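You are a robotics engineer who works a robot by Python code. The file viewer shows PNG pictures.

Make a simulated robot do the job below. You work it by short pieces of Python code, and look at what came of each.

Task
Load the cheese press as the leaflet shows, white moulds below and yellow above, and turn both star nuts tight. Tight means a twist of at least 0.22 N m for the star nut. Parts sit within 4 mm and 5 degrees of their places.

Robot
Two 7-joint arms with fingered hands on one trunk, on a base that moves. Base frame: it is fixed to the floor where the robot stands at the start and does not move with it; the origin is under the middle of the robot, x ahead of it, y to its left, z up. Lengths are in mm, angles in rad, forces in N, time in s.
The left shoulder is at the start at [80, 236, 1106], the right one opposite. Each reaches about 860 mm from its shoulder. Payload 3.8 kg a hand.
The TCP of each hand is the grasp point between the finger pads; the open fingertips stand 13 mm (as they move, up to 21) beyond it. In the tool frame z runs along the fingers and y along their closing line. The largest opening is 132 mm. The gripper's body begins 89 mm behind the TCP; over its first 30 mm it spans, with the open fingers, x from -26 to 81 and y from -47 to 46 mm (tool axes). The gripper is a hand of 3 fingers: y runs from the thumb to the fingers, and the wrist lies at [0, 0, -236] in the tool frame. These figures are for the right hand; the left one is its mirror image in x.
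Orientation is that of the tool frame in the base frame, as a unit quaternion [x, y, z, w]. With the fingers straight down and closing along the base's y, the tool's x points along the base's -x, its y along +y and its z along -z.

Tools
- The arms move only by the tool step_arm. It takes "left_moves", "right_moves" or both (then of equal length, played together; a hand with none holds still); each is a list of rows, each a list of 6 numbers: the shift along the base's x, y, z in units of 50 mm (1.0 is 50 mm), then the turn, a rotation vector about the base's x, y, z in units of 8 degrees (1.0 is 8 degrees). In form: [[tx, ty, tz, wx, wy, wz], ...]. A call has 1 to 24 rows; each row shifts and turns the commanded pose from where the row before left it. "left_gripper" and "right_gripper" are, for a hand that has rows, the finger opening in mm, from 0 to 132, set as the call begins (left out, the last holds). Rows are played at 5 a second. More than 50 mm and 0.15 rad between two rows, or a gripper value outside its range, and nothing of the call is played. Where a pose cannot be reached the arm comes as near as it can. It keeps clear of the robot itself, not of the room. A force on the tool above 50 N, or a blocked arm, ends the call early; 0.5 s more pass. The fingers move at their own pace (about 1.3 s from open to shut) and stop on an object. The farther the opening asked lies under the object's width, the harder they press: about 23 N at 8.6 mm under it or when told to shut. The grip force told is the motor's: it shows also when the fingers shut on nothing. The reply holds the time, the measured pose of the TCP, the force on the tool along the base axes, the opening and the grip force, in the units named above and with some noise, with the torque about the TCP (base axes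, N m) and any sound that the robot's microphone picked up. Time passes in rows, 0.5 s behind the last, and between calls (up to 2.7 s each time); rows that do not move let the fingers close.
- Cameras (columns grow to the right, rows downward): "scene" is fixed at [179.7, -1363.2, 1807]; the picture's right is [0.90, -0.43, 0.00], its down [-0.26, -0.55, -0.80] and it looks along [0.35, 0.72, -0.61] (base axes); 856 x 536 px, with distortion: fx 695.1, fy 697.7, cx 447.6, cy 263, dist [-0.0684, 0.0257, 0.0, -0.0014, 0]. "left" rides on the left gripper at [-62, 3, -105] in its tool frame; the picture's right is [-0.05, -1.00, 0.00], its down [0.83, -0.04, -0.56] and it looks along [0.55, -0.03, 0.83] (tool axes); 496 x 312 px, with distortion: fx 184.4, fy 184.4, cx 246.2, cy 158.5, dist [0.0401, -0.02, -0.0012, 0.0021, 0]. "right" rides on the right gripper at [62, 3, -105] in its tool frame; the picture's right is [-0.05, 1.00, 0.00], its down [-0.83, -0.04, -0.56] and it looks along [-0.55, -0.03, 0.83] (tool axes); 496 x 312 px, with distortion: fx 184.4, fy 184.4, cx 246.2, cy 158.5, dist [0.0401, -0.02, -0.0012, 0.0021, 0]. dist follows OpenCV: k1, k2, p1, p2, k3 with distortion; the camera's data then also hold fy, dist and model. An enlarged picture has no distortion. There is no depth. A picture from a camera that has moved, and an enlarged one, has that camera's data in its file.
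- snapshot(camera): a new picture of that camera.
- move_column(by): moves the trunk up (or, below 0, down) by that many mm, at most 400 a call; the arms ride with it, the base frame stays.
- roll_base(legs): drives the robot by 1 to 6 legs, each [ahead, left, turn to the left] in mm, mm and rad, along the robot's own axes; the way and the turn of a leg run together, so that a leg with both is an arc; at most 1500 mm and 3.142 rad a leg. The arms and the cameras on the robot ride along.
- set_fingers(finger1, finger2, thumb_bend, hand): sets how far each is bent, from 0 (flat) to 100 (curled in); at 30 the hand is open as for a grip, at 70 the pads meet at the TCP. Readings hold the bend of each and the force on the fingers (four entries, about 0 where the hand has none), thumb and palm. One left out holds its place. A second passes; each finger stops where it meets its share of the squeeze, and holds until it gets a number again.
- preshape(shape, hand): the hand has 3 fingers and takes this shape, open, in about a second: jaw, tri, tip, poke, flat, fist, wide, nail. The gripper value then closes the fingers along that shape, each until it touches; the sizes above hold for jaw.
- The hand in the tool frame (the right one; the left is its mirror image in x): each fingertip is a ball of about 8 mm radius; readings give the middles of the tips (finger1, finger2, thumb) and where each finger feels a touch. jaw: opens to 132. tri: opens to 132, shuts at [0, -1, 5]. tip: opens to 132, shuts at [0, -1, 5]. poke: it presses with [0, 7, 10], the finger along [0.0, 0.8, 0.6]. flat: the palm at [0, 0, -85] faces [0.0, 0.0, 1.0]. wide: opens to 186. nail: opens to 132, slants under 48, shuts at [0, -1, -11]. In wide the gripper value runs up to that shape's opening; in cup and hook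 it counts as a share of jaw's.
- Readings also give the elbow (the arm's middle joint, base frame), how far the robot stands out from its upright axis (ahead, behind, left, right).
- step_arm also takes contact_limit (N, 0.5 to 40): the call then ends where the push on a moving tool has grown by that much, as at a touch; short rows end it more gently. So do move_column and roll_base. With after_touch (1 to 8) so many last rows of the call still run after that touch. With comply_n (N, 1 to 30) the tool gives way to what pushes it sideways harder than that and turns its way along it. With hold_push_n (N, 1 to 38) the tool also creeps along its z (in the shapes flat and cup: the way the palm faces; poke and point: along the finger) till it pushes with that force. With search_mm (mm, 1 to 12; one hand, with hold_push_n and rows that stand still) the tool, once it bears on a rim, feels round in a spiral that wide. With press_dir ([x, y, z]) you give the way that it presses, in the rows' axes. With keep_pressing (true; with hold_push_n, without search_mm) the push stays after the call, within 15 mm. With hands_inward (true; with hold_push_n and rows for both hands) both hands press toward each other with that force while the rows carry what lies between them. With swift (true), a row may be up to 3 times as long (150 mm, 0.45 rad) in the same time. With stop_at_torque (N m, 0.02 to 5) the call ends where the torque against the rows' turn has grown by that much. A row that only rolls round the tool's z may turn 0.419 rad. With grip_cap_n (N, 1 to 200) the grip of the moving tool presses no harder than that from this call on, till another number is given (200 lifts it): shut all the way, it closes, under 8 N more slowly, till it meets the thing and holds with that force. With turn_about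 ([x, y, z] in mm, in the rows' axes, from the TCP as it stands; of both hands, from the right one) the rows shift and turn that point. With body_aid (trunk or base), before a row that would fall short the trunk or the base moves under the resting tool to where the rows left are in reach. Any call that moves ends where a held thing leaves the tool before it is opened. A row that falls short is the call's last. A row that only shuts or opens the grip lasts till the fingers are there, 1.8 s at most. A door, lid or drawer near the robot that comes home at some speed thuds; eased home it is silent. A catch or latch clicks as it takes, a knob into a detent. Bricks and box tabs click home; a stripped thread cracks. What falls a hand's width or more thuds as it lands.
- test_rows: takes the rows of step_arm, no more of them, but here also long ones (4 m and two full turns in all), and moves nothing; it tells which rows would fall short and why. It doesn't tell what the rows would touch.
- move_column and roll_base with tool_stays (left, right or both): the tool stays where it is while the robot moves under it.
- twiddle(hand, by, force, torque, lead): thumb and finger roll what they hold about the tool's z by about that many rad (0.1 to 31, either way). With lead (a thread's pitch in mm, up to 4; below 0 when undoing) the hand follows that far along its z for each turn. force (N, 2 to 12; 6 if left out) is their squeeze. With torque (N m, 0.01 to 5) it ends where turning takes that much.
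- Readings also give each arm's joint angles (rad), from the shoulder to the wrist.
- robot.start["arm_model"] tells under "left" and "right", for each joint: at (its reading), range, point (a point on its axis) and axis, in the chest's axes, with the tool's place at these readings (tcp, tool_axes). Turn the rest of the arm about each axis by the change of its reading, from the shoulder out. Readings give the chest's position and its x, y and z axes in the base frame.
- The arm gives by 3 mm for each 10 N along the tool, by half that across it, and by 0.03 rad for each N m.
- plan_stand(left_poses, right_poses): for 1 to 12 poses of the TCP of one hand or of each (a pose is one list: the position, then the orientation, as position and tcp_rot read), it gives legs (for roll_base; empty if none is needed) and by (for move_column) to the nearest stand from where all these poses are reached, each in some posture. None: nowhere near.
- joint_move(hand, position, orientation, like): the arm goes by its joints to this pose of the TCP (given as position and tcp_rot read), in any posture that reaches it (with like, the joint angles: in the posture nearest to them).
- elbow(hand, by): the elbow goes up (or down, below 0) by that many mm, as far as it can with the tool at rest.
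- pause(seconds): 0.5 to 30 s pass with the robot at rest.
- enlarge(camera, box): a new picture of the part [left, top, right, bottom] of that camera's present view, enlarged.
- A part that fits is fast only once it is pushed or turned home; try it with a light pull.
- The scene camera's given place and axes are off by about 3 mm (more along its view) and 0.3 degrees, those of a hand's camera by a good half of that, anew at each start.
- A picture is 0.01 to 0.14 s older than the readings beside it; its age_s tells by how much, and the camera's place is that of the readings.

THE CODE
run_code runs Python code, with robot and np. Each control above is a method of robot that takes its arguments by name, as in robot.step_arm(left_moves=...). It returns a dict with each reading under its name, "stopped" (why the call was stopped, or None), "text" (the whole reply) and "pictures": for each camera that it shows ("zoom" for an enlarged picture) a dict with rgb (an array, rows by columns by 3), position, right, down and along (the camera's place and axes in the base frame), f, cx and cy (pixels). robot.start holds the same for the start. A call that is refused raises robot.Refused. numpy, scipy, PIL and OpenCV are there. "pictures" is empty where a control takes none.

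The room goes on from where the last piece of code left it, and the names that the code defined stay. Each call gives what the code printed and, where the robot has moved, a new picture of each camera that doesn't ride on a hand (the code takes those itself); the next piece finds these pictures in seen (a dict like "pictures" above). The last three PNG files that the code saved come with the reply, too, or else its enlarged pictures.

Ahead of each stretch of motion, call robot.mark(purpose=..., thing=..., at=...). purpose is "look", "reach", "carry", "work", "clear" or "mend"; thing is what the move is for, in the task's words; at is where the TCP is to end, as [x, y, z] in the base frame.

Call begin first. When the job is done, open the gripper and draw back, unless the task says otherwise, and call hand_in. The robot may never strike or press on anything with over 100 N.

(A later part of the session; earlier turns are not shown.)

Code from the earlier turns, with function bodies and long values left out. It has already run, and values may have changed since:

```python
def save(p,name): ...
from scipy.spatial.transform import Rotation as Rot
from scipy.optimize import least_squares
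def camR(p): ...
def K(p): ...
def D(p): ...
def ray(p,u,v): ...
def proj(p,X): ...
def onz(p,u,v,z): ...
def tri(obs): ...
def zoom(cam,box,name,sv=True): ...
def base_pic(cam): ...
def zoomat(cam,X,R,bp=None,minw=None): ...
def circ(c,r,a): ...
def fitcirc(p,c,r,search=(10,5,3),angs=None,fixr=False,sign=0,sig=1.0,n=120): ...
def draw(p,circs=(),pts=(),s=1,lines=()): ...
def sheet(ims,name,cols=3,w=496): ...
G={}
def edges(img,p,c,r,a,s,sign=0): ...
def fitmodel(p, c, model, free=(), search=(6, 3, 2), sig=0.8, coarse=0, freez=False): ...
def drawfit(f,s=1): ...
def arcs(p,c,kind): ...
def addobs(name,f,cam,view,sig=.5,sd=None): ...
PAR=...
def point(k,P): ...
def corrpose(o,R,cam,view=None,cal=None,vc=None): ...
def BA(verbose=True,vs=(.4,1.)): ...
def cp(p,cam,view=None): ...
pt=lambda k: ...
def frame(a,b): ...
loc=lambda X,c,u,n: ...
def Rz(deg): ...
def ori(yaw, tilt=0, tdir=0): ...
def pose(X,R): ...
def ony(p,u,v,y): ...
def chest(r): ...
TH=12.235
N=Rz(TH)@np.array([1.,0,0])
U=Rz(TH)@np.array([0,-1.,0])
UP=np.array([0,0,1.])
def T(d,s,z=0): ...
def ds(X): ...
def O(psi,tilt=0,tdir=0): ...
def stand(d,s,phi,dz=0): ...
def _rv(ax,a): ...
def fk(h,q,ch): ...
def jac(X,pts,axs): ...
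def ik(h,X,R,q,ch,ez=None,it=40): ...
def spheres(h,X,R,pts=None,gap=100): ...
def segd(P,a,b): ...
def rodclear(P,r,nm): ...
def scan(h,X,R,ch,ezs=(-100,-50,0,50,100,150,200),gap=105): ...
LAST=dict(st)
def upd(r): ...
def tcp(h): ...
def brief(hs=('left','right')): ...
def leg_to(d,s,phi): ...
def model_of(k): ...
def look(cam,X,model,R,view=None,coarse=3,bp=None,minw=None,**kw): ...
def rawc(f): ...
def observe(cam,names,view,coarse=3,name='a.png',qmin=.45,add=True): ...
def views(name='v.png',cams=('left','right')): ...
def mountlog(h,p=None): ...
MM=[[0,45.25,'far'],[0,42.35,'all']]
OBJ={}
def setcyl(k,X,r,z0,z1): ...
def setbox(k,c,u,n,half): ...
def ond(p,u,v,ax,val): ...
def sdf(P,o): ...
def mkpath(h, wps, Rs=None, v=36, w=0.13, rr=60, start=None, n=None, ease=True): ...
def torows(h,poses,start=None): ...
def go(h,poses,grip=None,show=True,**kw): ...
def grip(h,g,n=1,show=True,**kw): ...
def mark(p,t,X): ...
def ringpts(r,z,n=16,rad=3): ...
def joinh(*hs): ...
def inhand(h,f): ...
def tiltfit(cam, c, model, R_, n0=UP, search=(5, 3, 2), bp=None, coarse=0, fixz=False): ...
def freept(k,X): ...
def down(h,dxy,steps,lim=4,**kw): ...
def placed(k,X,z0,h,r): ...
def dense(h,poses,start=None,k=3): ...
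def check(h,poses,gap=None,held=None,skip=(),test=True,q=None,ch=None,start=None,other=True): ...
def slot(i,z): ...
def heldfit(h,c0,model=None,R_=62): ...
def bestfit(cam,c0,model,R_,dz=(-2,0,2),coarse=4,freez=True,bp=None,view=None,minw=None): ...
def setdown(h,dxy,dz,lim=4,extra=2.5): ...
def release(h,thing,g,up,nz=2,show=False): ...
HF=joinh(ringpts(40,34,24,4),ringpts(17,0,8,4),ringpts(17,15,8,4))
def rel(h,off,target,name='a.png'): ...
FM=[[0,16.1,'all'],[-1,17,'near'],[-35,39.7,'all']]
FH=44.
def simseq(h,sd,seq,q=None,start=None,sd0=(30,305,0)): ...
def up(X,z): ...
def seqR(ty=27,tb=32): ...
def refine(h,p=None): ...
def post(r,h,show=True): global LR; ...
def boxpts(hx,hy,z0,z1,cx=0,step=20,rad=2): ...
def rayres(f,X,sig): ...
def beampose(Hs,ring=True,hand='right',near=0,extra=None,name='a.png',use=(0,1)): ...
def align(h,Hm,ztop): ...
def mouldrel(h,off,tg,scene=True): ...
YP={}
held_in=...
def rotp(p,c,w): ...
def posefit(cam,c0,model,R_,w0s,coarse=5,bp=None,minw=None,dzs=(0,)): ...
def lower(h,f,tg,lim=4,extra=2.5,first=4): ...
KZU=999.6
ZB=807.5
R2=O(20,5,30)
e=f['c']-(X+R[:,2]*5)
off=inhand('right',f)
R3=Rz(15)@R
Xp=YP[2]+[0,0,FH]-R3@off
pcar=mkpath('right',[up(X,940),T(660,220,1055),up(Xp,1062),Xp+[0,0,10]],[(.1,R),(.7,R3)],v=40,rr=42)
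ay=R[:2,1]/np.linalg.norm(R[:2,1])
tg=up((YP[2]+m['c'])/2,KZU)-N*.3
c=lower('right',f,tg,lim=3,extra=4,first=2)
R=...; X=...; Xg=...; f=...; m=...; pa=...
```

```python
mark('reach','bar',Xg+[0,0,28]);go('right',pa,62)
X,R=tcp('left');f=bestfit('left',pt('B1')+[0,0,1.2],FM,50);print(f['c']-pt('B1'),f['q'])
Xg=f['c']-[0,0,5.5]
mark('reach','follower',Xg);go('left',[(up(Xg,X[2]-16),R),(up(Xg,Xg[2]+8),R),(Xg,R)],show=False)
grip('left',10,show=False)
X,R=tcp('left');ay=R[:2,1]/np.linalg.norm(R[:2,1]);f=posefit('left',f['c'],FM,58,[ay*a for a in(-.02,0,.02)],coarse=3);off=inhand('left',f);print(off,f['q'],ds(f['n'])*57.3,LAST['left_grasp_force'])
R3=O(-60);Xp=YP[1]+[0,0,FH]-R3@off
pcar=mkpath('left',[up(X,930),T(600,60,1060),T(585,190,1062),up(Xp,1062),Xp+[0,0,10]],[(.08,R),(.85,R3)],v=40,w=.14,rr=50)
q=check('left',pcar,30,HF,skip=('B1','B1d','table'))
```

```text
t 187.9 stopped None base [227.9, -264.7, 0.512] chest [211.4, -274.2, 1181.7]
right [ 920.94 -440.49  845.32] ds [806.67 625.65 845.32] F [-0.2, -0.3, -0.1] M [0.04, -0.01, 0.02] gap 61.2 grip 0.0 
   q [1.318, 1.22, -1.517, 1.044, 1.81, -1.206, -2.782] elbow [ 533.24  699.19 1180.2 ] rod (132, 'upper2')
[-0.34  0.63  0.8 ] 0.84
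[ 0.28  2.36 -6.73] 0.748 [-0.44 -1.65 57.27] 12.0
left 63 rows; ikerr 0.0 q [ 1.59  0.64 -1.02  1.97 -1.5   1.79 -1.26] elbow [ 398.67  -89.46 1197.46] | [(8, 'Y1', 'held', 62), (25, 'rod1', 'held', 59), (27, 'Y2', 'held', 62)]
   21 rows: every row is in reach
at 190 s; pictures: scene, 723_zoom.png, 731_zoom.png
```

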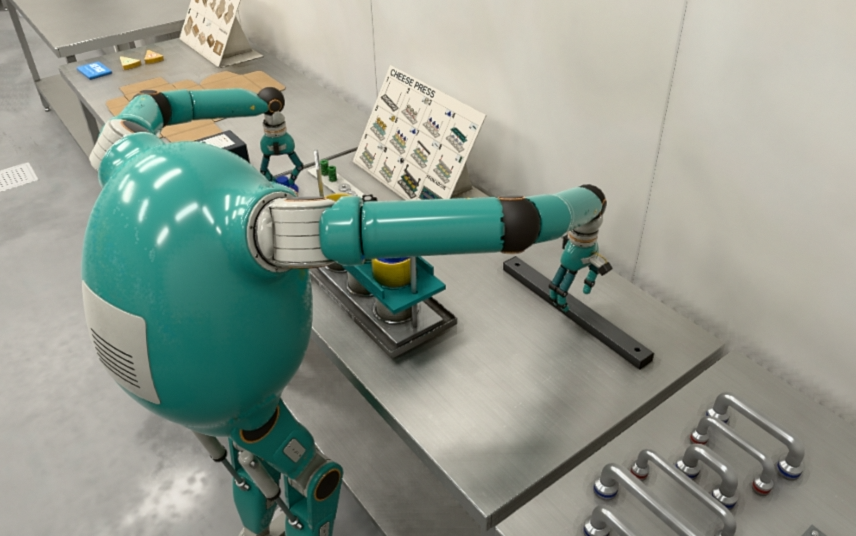

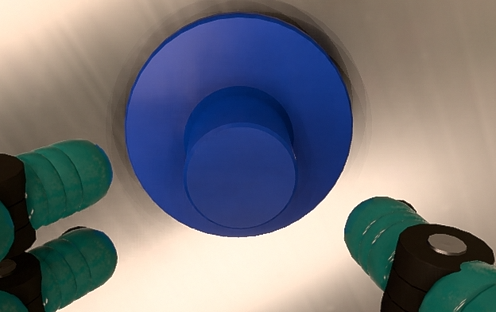

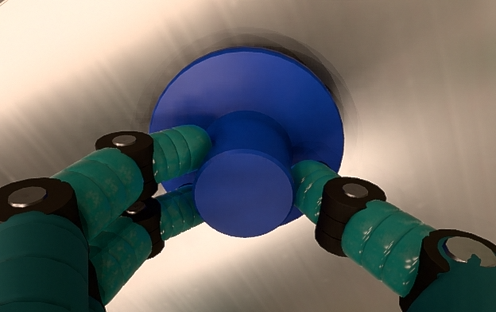

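```python
n0=R.T@f['n'];f0=bestfit('left',f['c'],FM,58,coarse=2);off=inhand('left',f0);Xp=YP[1]+[0,0,FH]-R3@off
pcar=mkpath('left',[up(X,930),T(600,60,1060),T(585,190,1062),up(Xp,1062),Xp+[0,0,10]],[(.08,R),(.85,R3)],v=40,w=.14,rr=50)
mark('carry','follower',Xp-[0,0,26]);go('left',pcar)
X,R=tcp('left');ay=R[:2,1]/np.linalg.norm(R[:2,1])
ft=posefit('left',X+R@off,FM,58,[ay*a for a in(-.05,0,.05)],coarse=3);print(ds(ft['c']-YP[1]),ds(ft['n'])*57.3,'change',ds(ft['n']-R@n0)*57.3,ft['q'])
f=bestfit('left',X+R@off,FM,58,coarse=2);print(ds(f['c']-YP[1]),f['q'])
m=look('left',YP[1],MM,62,coarse=2);print('mould',ds(m['c']-YP[1]),m['q'])
sheet([drawfit(f,1.5),drawfit(m,1.5)],'a.png',2,744)
```

```text
EXTRA {'left_touch': [[-8.8, 16.3, 4.8], [8.1, 15.6, 4.7], [0.0, -15.1, 3.9]]}
t 194.9 stopped None base [227.9, -264.7, 0.512] chest [211.4, -274.1, 1181.6]
left [ 516.17  -80.6  1026.68] ds [ 487.37  188.16 1026.68] F [0.2, -0.2, -0.9] M [-0.03, -0.02, 0.0] gap 27.6 grip 11.9 
   q [1.66, 0.681, -1.112, 1.977, -1.447, 1.695, -1.267] elbow [ 397.06  -94.09 1221.7 ] rod (30, 'prox1')
[-1.58  1.34 54.46] [ 1.16 -1.02 57.28] change [-0.84 -1.69  0.02] 0.772
[-1.6   1.43 54.59] 0.684
mould [-1.04  1.05  0.  ] 0.51875
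at 195 s; pictures: scene, a.png
```

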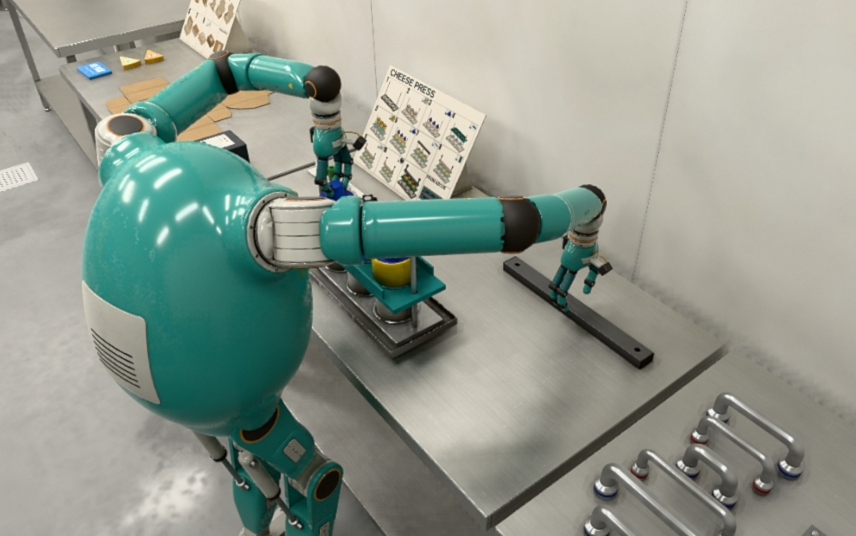

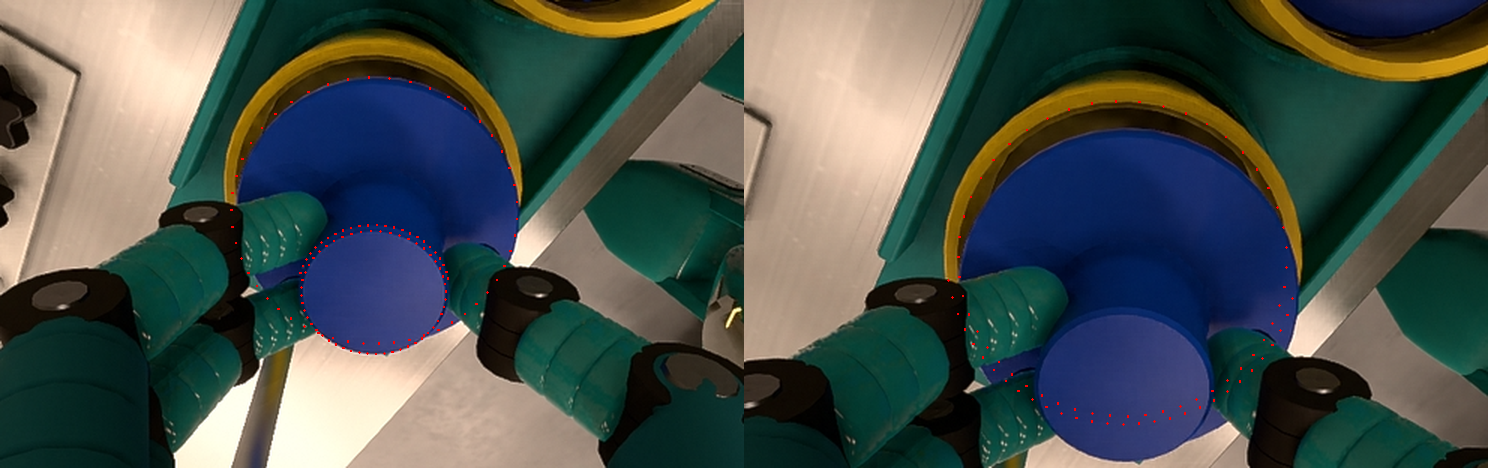

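```python
f['n']=UP;tg=up(m['c'],KZU)
c=lower('left',f,tg,lim=3,extra=4,first=3);print(ds(c-slot(1,KZU)))
if abs(c[2]-tg[2])<2.5:
    setcyl('B1',c,17,950,KZU);del OBJ['B1d']
    release('left','follower',41,42)
    f=look('left',up(c,KZU),[[-1,17,'near'],[0,16.1,'all']],30,coarse=3);print('knob',ds(f['c']-slot(1,KZU)),f['q']);drawfit(f).save('a.png')
    m=look('left',YP[1],MM,62,coarse=2);print('mould1',ds(m['c']-slot(1,0)),m['q'])
    o=observe('left',['RT1'],'x',3,'b.png',add=False)
    X,R=tcp('left')
    pa=mkpath('left',[T(600,175,X[2]+5),T(620,-110,960)],[(.3,R),(1,O(-90))],v=42,rr=55)
    q=check('left',pa,46)
```

```text
EXTRA {'left_touch': [[-8.4, 17.4, 5.4], [7.4, 15.9, 5.6], [-0.3, -15.9, 4.3]], 'stopped in row 12 (left hand)': "the force on the tool changed by as much as was asked; the commanded pose now lies on the row's line, as far along as the tool got"}
t 197.7 stopped stopped in row 12 (left hand): the force on the tool changed by as much as was asked; the commanded pose now lies on the row's line, as far along as the tool got base [227.9, -264.7, 0.512] chest [211.5, -274.0, 1181.5]
left [517.44 -81.58 992.29] ds [488.4  189.38 992.29] F [-0.8, -0.8, 0.5] M [0.01, -0.09, 0.04] gap 27.6 grip 12.5 
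   q [1.618, 0.675, -1.175, 1.995, -1.515, 1.637, -1.265] elbow [ 394.6   -97.39 1205.6 ] rod (24, 'box1')
[0.87 2.01 0.82]
knob [-0.21  0.47  0.  ] 0.74
mould1 [  0.81   0.39 980.21] 0.8
RT1 left d [-0.29 -2.17  0.  ] q 0.73 
left 33 rows; ikerr 0.0 q [ 1.47  0.96 -1.17  1.27 -1.58  1.59 -2.83] elbow [ 327.73 -173.14 1192.04] | [(21, 'B1', 'dist', 1), (34, 'rod1', 'prox', 0), (39, 'Y1', 'dist', 0)]
   11 rows: every row is in reach
at 200 s; pictures: scene, a.png, b.png
```

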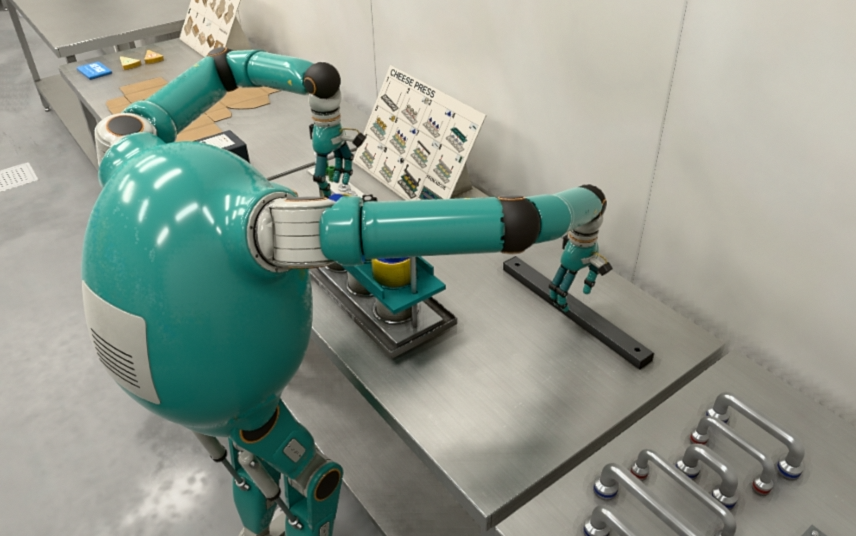

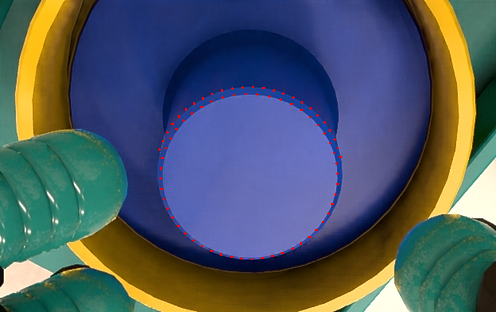

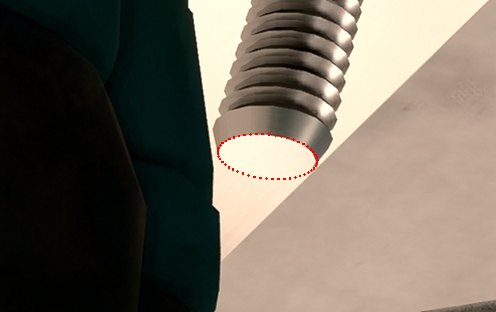

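```python
addobs('RT1',rawc(o['RT1']),'left','left9',.3);BA(1)
X,R=tcp('left')
pa=mkpath('left',[T(600,175,X[2]+5),T(610,-120,950)],[(.12,R),(1,O(60))],v=42,w=.145,rr=55)
q=check('left',pa,46)
mark('reach','spring',T(610,-120,950));go('left',pa,46,show=False)
bc,bu,bn=frame(pt('BH1'),pt('BH2'));psi_b=np.degrees(np.arctan2(bn[1],bn[0]))-TH
o=observe('right',['BH1'],'x',3,'b.png',add=False);o2=observe('scene',['BH1','BH2'],'x',3,'c.png',add=False)
X,R=tcp('right');print(R.T@(bc-X),np.degrees(Rot.from_matrix(R@O(90+psi_b).T).as_rotvec()))
L=[(up(bc,823.1)+bn*s*19.5-bu*206,up(bc,823.1)+bn*s*19.5+bu*60) for s in(1,-1)]
p=cp(robot.enlarge(camera='right',box=[60,40,436,276])['pictures']['zoom'],'right');draw(p,lines=L,s=2.5).save('a.png')
```

```text
{'px': (541.6, 0.3), 'py': (-186.5, 0.4), 'pyaw': (-1.3552, 0.0), 'pz': (826.9, 1.5), 'rtz': (1087.6, 1.5), 'rsp': (110.0, 0.1), 'pl': (196.8, 0.3), 'pw': (59.0, 0.3), 'zW': (861.4, 1.5), 'zB': (842.4, 1.5), 'zT': (811.2, 1.5), 'zBar': (823.1, 1.5), 'zN': (838.1, 1.5)}
{'scene': array([ 1.39, -0.14,  0.92, -1.76,  6.14,  0.71]), 'left': array([-0.81, -0.58,  1.15, -0.85,  0.6 , -1.53]), 'right': array([ 0.1 ,  0.82, -0.97, -0.88, -2.43,  2.07])}
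[('W2p', 'scene0', 0.5, 0.0), ('W2p', 'right1', 0.5, 0.0)]
left 54 rows; ikerr 0.0 q [ 1.46  1.   -1.21  1.3  -1.56  1.54 -0.22] elbow [ 317.47 -181.53 1193.92] | [(21, 'B1', 'dist', 1), (34, 'rod1', 'prox', 0), (39, 'Y1', 'dist', 0)]
   18 rows: every row is in reach
BH1 right d [-0.25  1.3   0.  ] q 0.81 
BH1 scene d [-0.15  0.1   0.  ] q 1.0 
BH2 scene d [-0.16 -0.03  0.  ] q 1.0 
[ 1.05  1.28 22.2 ] [-0.13  0.12 -0.17]
at 204 s; pictures: scene, b.png, c.png, a.png
```

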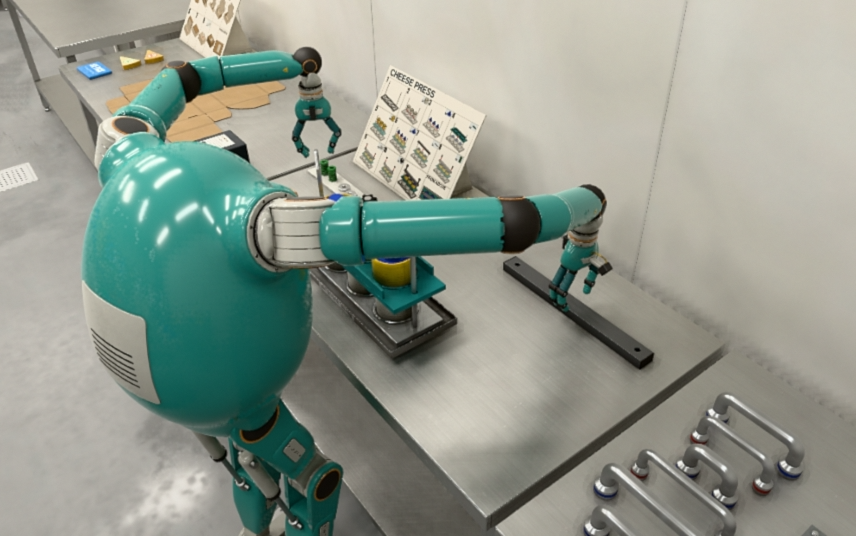

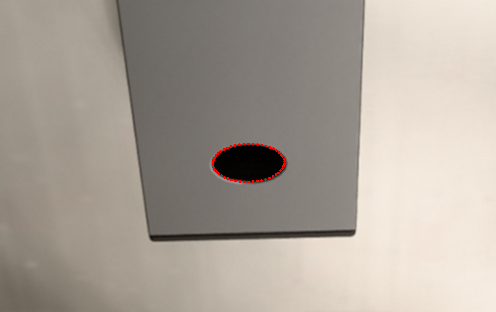

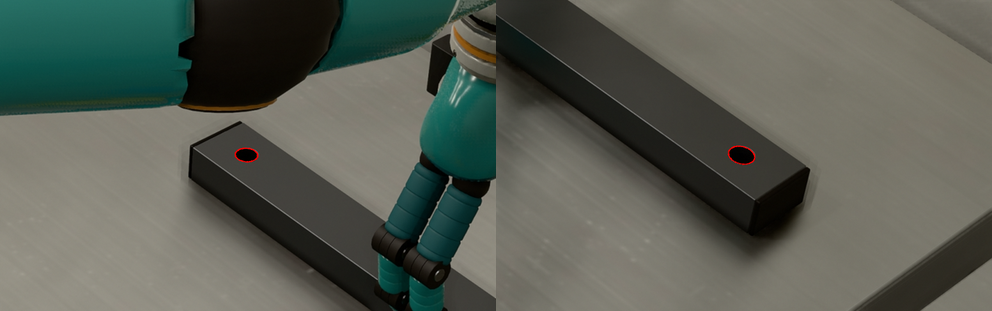

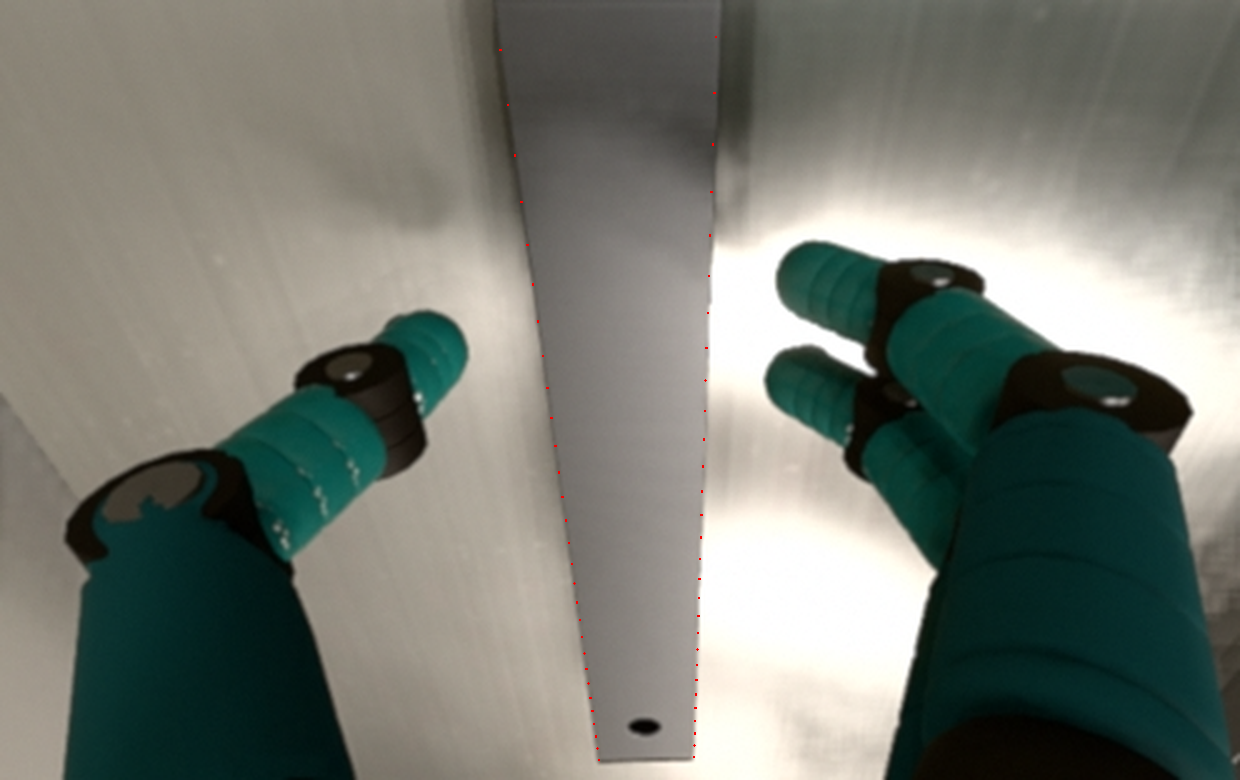

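```python
Rg=O(90+psi_b);Xg=up(bc,818.5)
mark('reach','bar',Xg);go('right',[(up(Xg,836),Rg),(up(Xg,826),Rg),(up(Xg,820.5),Rg),(Xg,Rg)],show=False)
grip('right',10,grip_cap_n=30);print(LAST['right_fingertips'])
o=observe('right',['BH1'],'x',3,'b.png',add=False);o2=observe('scene',['BH1','BH2'],'x',3,'c.png',add=False)
X,R=tcp('right');HO=[R.T@(o2[k]['c']-X) for k in('BH1','BH2')];print(HO,R.T@(o['BH1']['c']-X))
ho=(HO[0]+HO[1])/2;du=HO[1]-HO[0];dyaw=np.arctan2(du[1],du[0]);print(np.degrees(dyaw))
pc,pu,pn=frame(pt('RB1'),pt('RB2'));psi_p=np.degrees(np.arctan2(pn[1],pn[0]))-TH
BT=23.3;Rp=O(90+psi_p)@Rz(-np.degrees(dyaw));Xp=up(pc,PAR['rtz']+BT+20)-Rp@ho
HB=boxpts(207,20,ho[2],ho[2]+BT,ho[0],step=8)
pcar=mkpath('right',[up(X,960),T(680,560,1165),up(Xp,1165),Xp],[(.1,R),(.7,Rp)],v=36,rr=70)
q=check('right',pcar,40,HB,skip=('bar','table'));print(Xp)
```

```text
EXTRA {'left_mean force': [0.16, 0.23, 0.0], 'right_mean force': [0.03, 0.16, 0.21], 'right_touch': [[12.4, 19.4, 5.2], [-12.6, 19.2, 5.1], [0.4, -19.3, 4.5]]}
t 206.2 stopped None base [227.9, -264.7, 0.512] chest [210.5, -274.2, 1180.8]
right [ 919.6  -441.96  818.18] ds [805.05 626.8  818.18] F [0.5, -0.4, -0.3] M [0.01, 0.04, -0.02] gap 34.9 grip 22.5 
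   q [1.271, 1.189, -1.51, 1.011, 1.803, -1.164, -2.794] elbow [ 536.5   694.06 1164.6 ] rod (126, 'upper2')
[[12.3, 24.9, 5.3], [-11.8, 25.1, 5.6], [0.1, -25.5, 4.6]]
BH1 right d [-1.13  2.42  0.  ] q 0.71 
BH1 scene d [-0.15  0.11  0.  ] q 1.0 
BH2 scene d [-0.15 -0.03  0.  ] q 1.0 
[array([-180.39,    0.08,   -4.84]), array([179.75,  -0.01,  -4.97])] [-182.86    0.54   -4.83]
-0.014471032602616783
right 66 rows; ikerr 0.0 q [ 2.07  1.04 -1.31  2.1   2.09 -1.55 -1.33] elbow [ 535.4   592.73 1353.45] | [(20, 'rod1', 'held', 65), (20, 'rod2', 'held', 65)]
   22 rows: every row is in reach
[ 541.66 -186.84 1125.99]
at 206 s; pictures: scene, b.png, c.png
```

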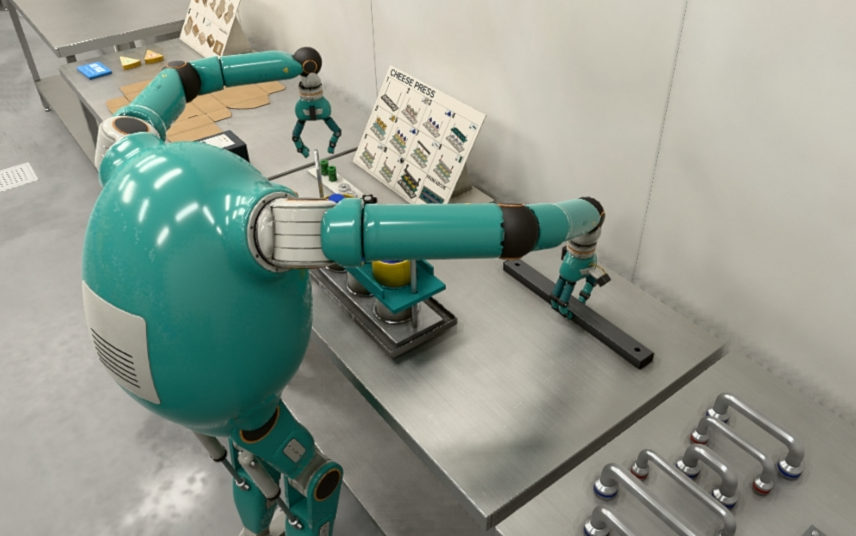

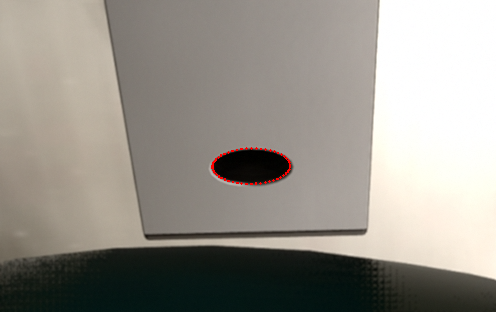

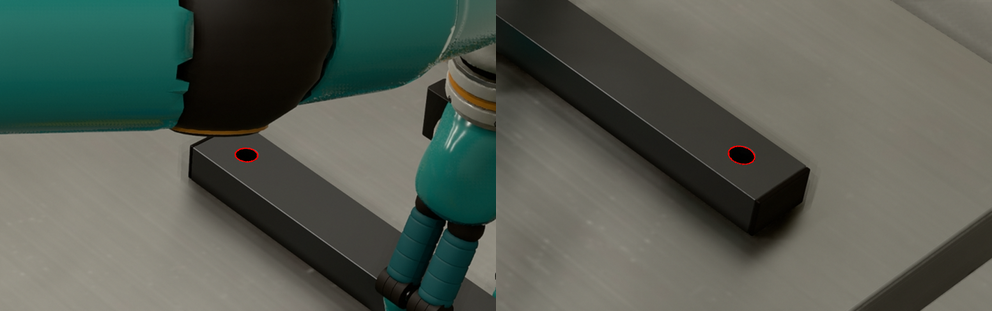

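```python
hb=R.T@(o['BH1']['c']-X)-HO[0]
mark('carry','bar',up(Xp,KZU+18.4));go('right',pcar)
def barpose(Hs,name='a.png',use=(0,1)):
    X,R=tcp('right');bs=base_pic('scene');HMOD=[[0,6.5,'all']]
    fs=[look('scene',H,HMOD,22,coarse=6,bp=bs,minw=70) for H in Hs]
    fh=look('right',Hs[0]+R@hb,HMOD,22,coarse=7,minw=60)
    def H(x):
        u=np.array([np.cos(x[3])*np.cos(x[4]),np.sin(x[3])*np.cos(x[4]),np.sin(x[4])]);return [x[:3]-180*u,x[:3]+180*u]
    def res(x):
        h=H(x);return np.concatenate([rayres(fs[i],h[i],.3) for i in use]+[rayres(fh,h[0]+R@hb,.6),(R.T@(x[:3]-X)-ho)/[.7,1,1]])
    u0=Hs[1]-Hs[0];s=least_squares(res,np.r_[(Hs[0]+Hs[1])/2,np.arctan2(u0[1],u0[0]),0]);h=H(s.x)
    print('q',[round(float(f['q']),2) for f in fs+[fh]],'res',np.round(res(s.x),1),'sd',np.sqrt(np.diag(np.linalg.inv(s.jac.T@s.jac)))*[1,1,1,180,180])
    for i in(0,1): print(' hole',i+1,'- rod tip (d,s,z)',ds(h[i]-pt('RT%d'%(i+1))))
    sheet([drawfit(f) for f in fs+[fh]],name,3,496);return h
X,R=tcp('right');Hm=barpose([X+R@h for h in HO])
```

```text
EXTRA {'right_touch': [[12.5, 20.4, 4.9], [-11.8, 20.7, 5.7], [-0.2, -20.1, 4.0]]}
t 211.0 stopped None base [227.9, -264.7, 0.512] chest [210.7, -274.3, 1180.9]
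right [ 541.84 -188.8  1125.97] ds [ 489.52  299.34 1125.97] F [0.1, -0.2, -4.8] M [-0.04, 0.03, -0.02] gap 34.1 grip 22.9 
   q [2.065, 1.035, -1.311, 2.101, 2.096, -1.552, -1.325] elbow [ 539.25  591.72 1351.5 ] rod (158, 'dist2')
q [0.93, 0.98, 0.79] res [ 0.6 -0.8 -1.3  0.2 -0.1 -0.1 -0.7  0.8  2.3 -1.3  0.9 -0.6] sd [0.26 0.61 0.4  0.24 0.25]
 hole 1 - rod tip (d,s,z) [-0.81  1.06 42.03]
 hole 2 - rod tip (d,s,z) [-1.49  1.04 45.75]
at 211 s; pictures: scene, a.png
```

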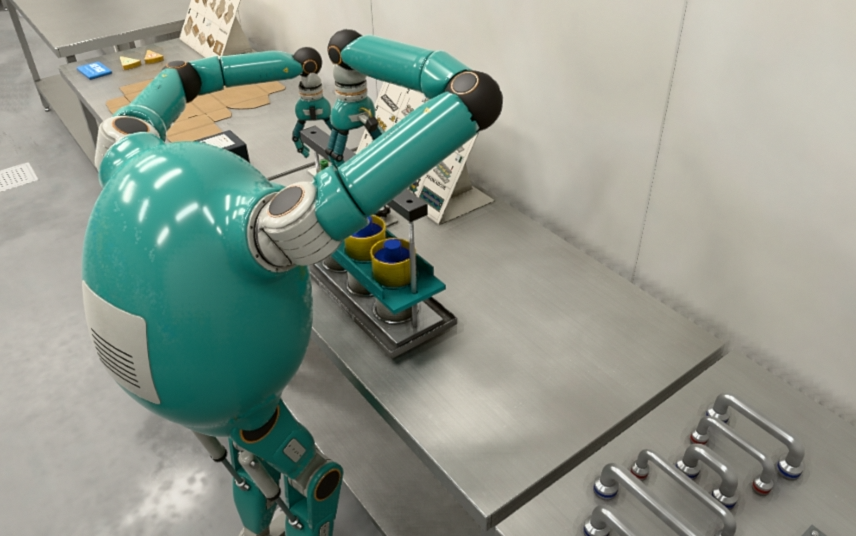

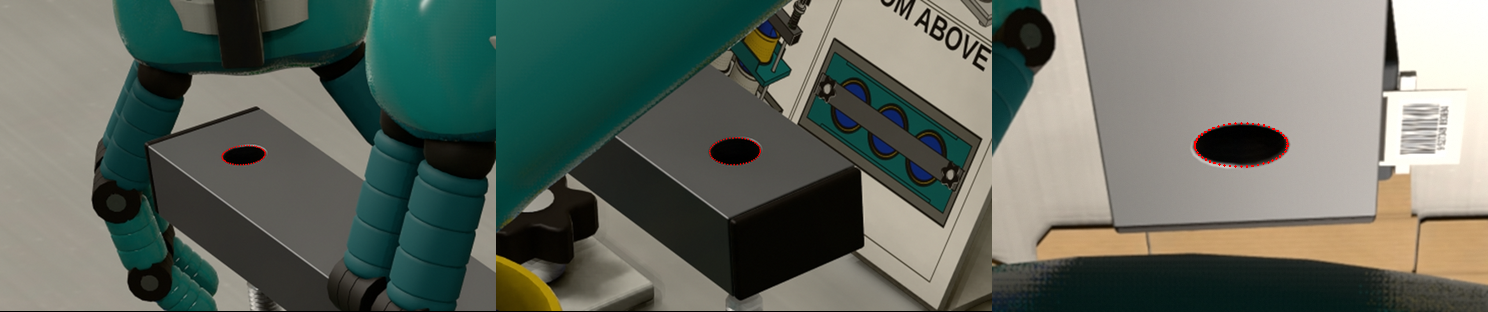

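```python
Xn,Rn,Tg=align('right',Hm,PAR['rtz']+BT+3.5)
X,R=tcp('right')
go('right',[(up(Xn,X[2]-7),Rn),(up(Xn,X[2]-13),Rn),(Xn,Rn)],contact_limit=3)
Hm=barpose(Tg)
X,R=tcp('right');ims=[]
for i in(0,1):
    H=Hm[i];p=cp(zoomat('scene',H-[0,0,15],35,minw=60),'scene');u=(Hm[1]-Hm[0])/360;n=np.cross(UP,u)
    e=H+u*26.5*(2*i-1);L=[(e+n*20-[0,0,z],e-n*20-[0,0,z]) for z in(0,BT)]+[(e-n*20-[0,0,z],e-n*20-u*80*(2*i-1)-[0,0,z]) for z in(0,BT)]
    ims.append(draw(p,[(H,6.5)],lines=L,pts=[pt('RT%d'%(i+1))]))
sheet(ims,'b.png',2,744)
```

```text
EXTRA {'right_touch': [[12.1, 19.7, 5.5], [-11.8, 19.9, 5.1], [0.8, -20.6, 4.5]]}
t 212.1 stopped None base [227.9, -264.7, 0.512] chest [210.5, -274.2, 1180.9]
right [ 543.62 -185.52 1109.34] ds [ 491.96  296.51 1109.34] F [0.4, 0.9, -6.0] M [0.01, 0.03, -0.02] gap 34.1 grip 23.3 
   q [2.033, 1.031, -1.323, 2.128, 2.051, -1.52, -1.312] elbow [ 542.36  591.98 1348.1 ] rod (149, 'cam2')
q [1.0, 0.99, 0.84] res [ 0.5 -0.4 -0.5  0.1  0.   0.1 -0.7  0.3  1.1 -0.6  0.8  0.6] sd [0.26 0.61 0.41 0.25 0.25]
 hole 1 - rod tip (d,s,z) [ 1.48 -1.24 25.7 ]
 hole 2 - rod tip (d,s,z) [ 1.33 -1.24 26.41]
at 212 s; pictures: scene, a.png, b.png
```

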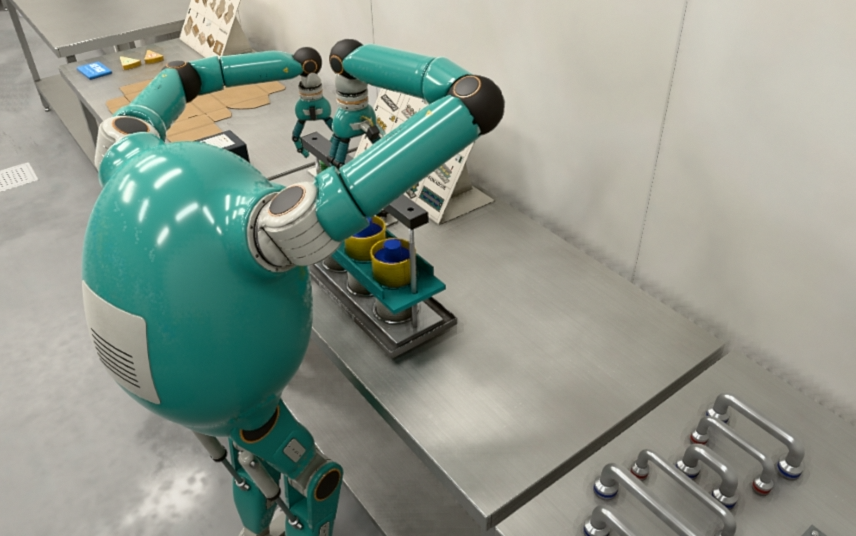

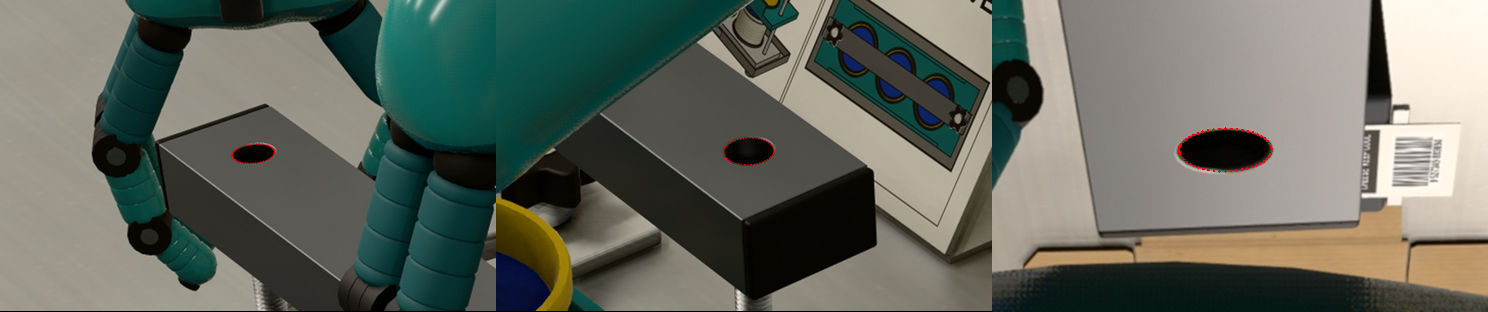

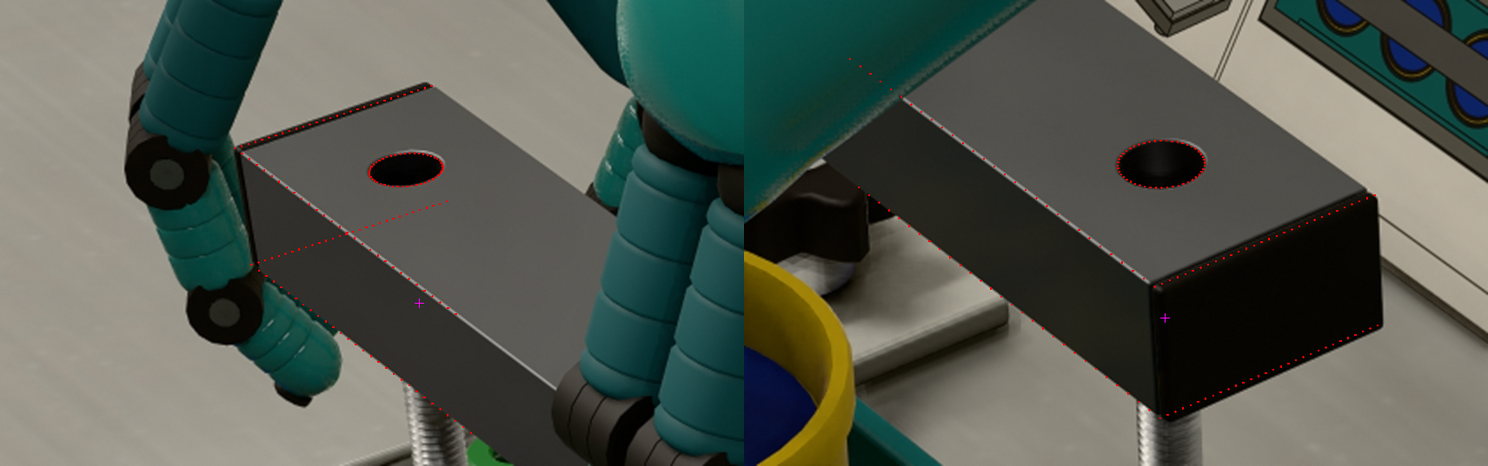

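```python
X,R=tcp('right');Xn,Rn,Tg=align('right',Hm,PAR['rtz']+BT+2)
pa=[(Xn,Rn)]+[(Xn-[0,0,z],Rn) for z in(1.5,3,5,7,10,14,18,23,28)]
go('right',pa,contact_limit=4)
X2,R2=tcp('right');Hs=[X2+R2@(R.T@(h-X)) for h in Hm];print([ds(H-pt('RT%d'%(i+1))) for i,H in enumerate(Hs)])
ims=[]
for H in Hs:
    p=cp(zoomat('scene',H,25,minw=70),'scene');ims.append(draw(p,[(H,6.5)],pts=[pt('RT1'),pt('RT2')]))
sheet(ims,'a.png',2,744)
```

```text
EXTRA {'right_touch': [[11.6, 20.2, 5.4], [-12.4, 19.7, 5.1], [-0.2, -20.0, 3.7]]}
t 214.5 stopped None base [227.9, -264.7, 0.512] chest [210.8, -274.1, 1180.8]
right [ 541.24 -187.71 1080.51] ds [ 489.17  298.15 1080.51] F [-0.7, 0.2, -6.1] M [-0.04, 0.05, 0.01] gap 34.1 grip 22.8 
   q [1.993, 1.028, -1.36, 2.178, 1.99, -1.461, -1.292] elbow [ 547.2   593.75 1335.1 ] rod (126, 'cam2')
[array([-2.11,  0.43, -1.99]), array([-0.65,  0.42, -3.55])]
at 214 s; pictures: scene, a.png
```

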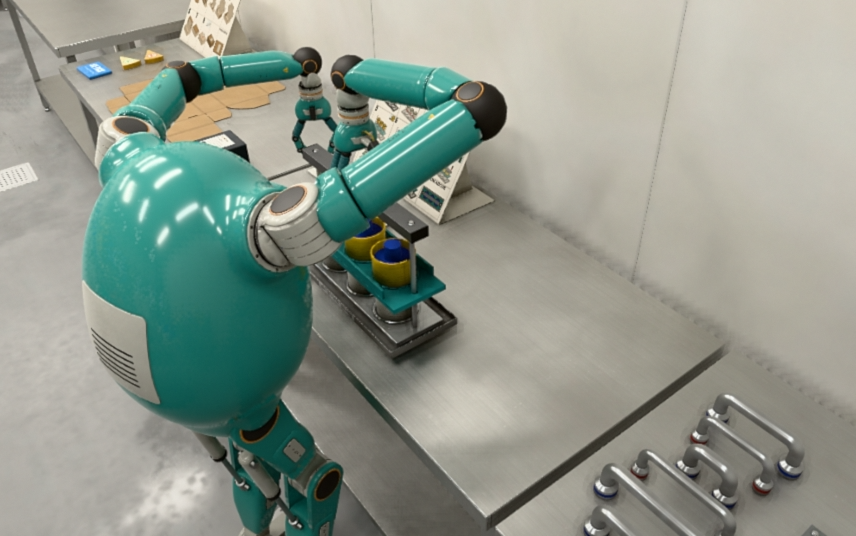

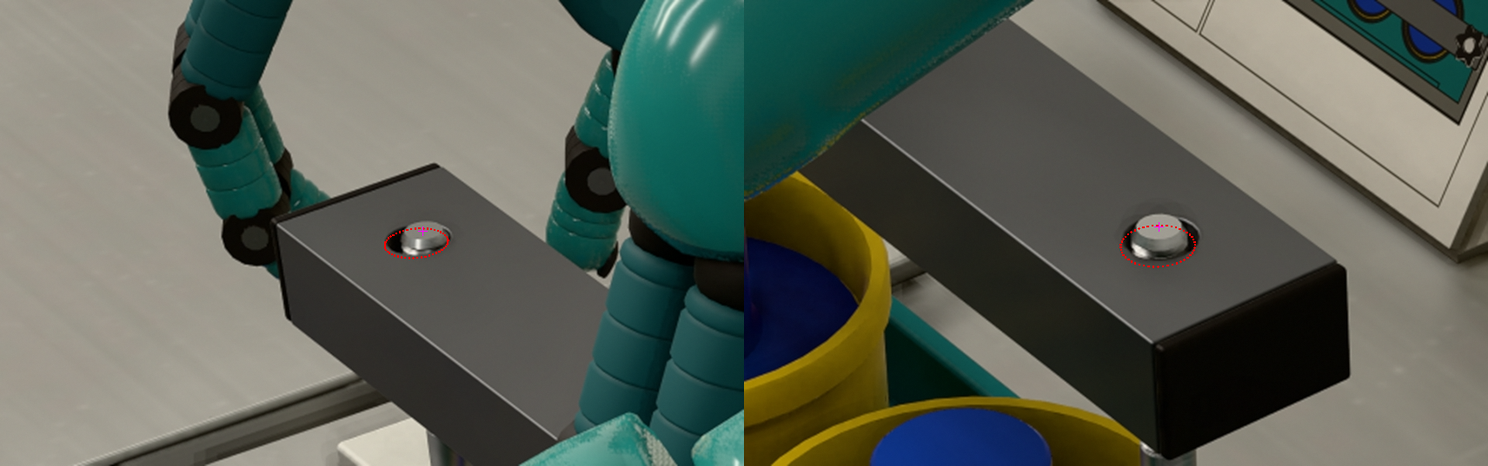

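```python
X,R=tcp('right');zend=KZU+BT+ho[2];Rn=Rot.from_rotvec([0,0,-.003]).as_matrix()@R;Xn=X+N*1.0
go('right',mkpath('right',[up(Xn,zend+9)],[(.2,Rn)],v=16),show=False)
X,R=tcp('right')
if not LR['stopped']: setdown('right',[0,0],X[2]-zend,lim=6,extra=4)
p=cp(zoomat('scene',up(pt('RT2'),1010),70),'scene');draw(p,[(up(pt('RT2'),KZU+BT),6.5)],s=1.3).save('a.png')
```

```text
EXTRA {'right_touch': [[12.4, 20.0, 5.4], [-10.6, 20.1, 4.5], [-0.5, -19.6, 4.0]], 'stopped in row 6 (right hand)': "the force on the tool changed by as much as was asked; the commanded pose now lies on the row's line, as far along as the tool got"}
t 217.5 stopped stopped in row 6 (right hand): the force on the tool changed by as much as was asked; the commanded pose now lies on the row's line, as far along as the tool got base [227.9, -264.7, 0.512] chest [210.0, -274.5, 1181.2]
right [ 542.57 -185.62 1019.23] ds [ 490.91  296.39 1019.23] F [-1.0, -0.3, -4.6] M [-0.04, 0.04, -0.05] gap 34.5 grip 23.4 
   q [1.888, 0.99, -1.44, 2.231, 1.829, -1.37, -1.241] elbow [ 558.36  589.93 1302.8 ] rod (94, 'cam2')
at 217 s; pictures: scene, a.png
```

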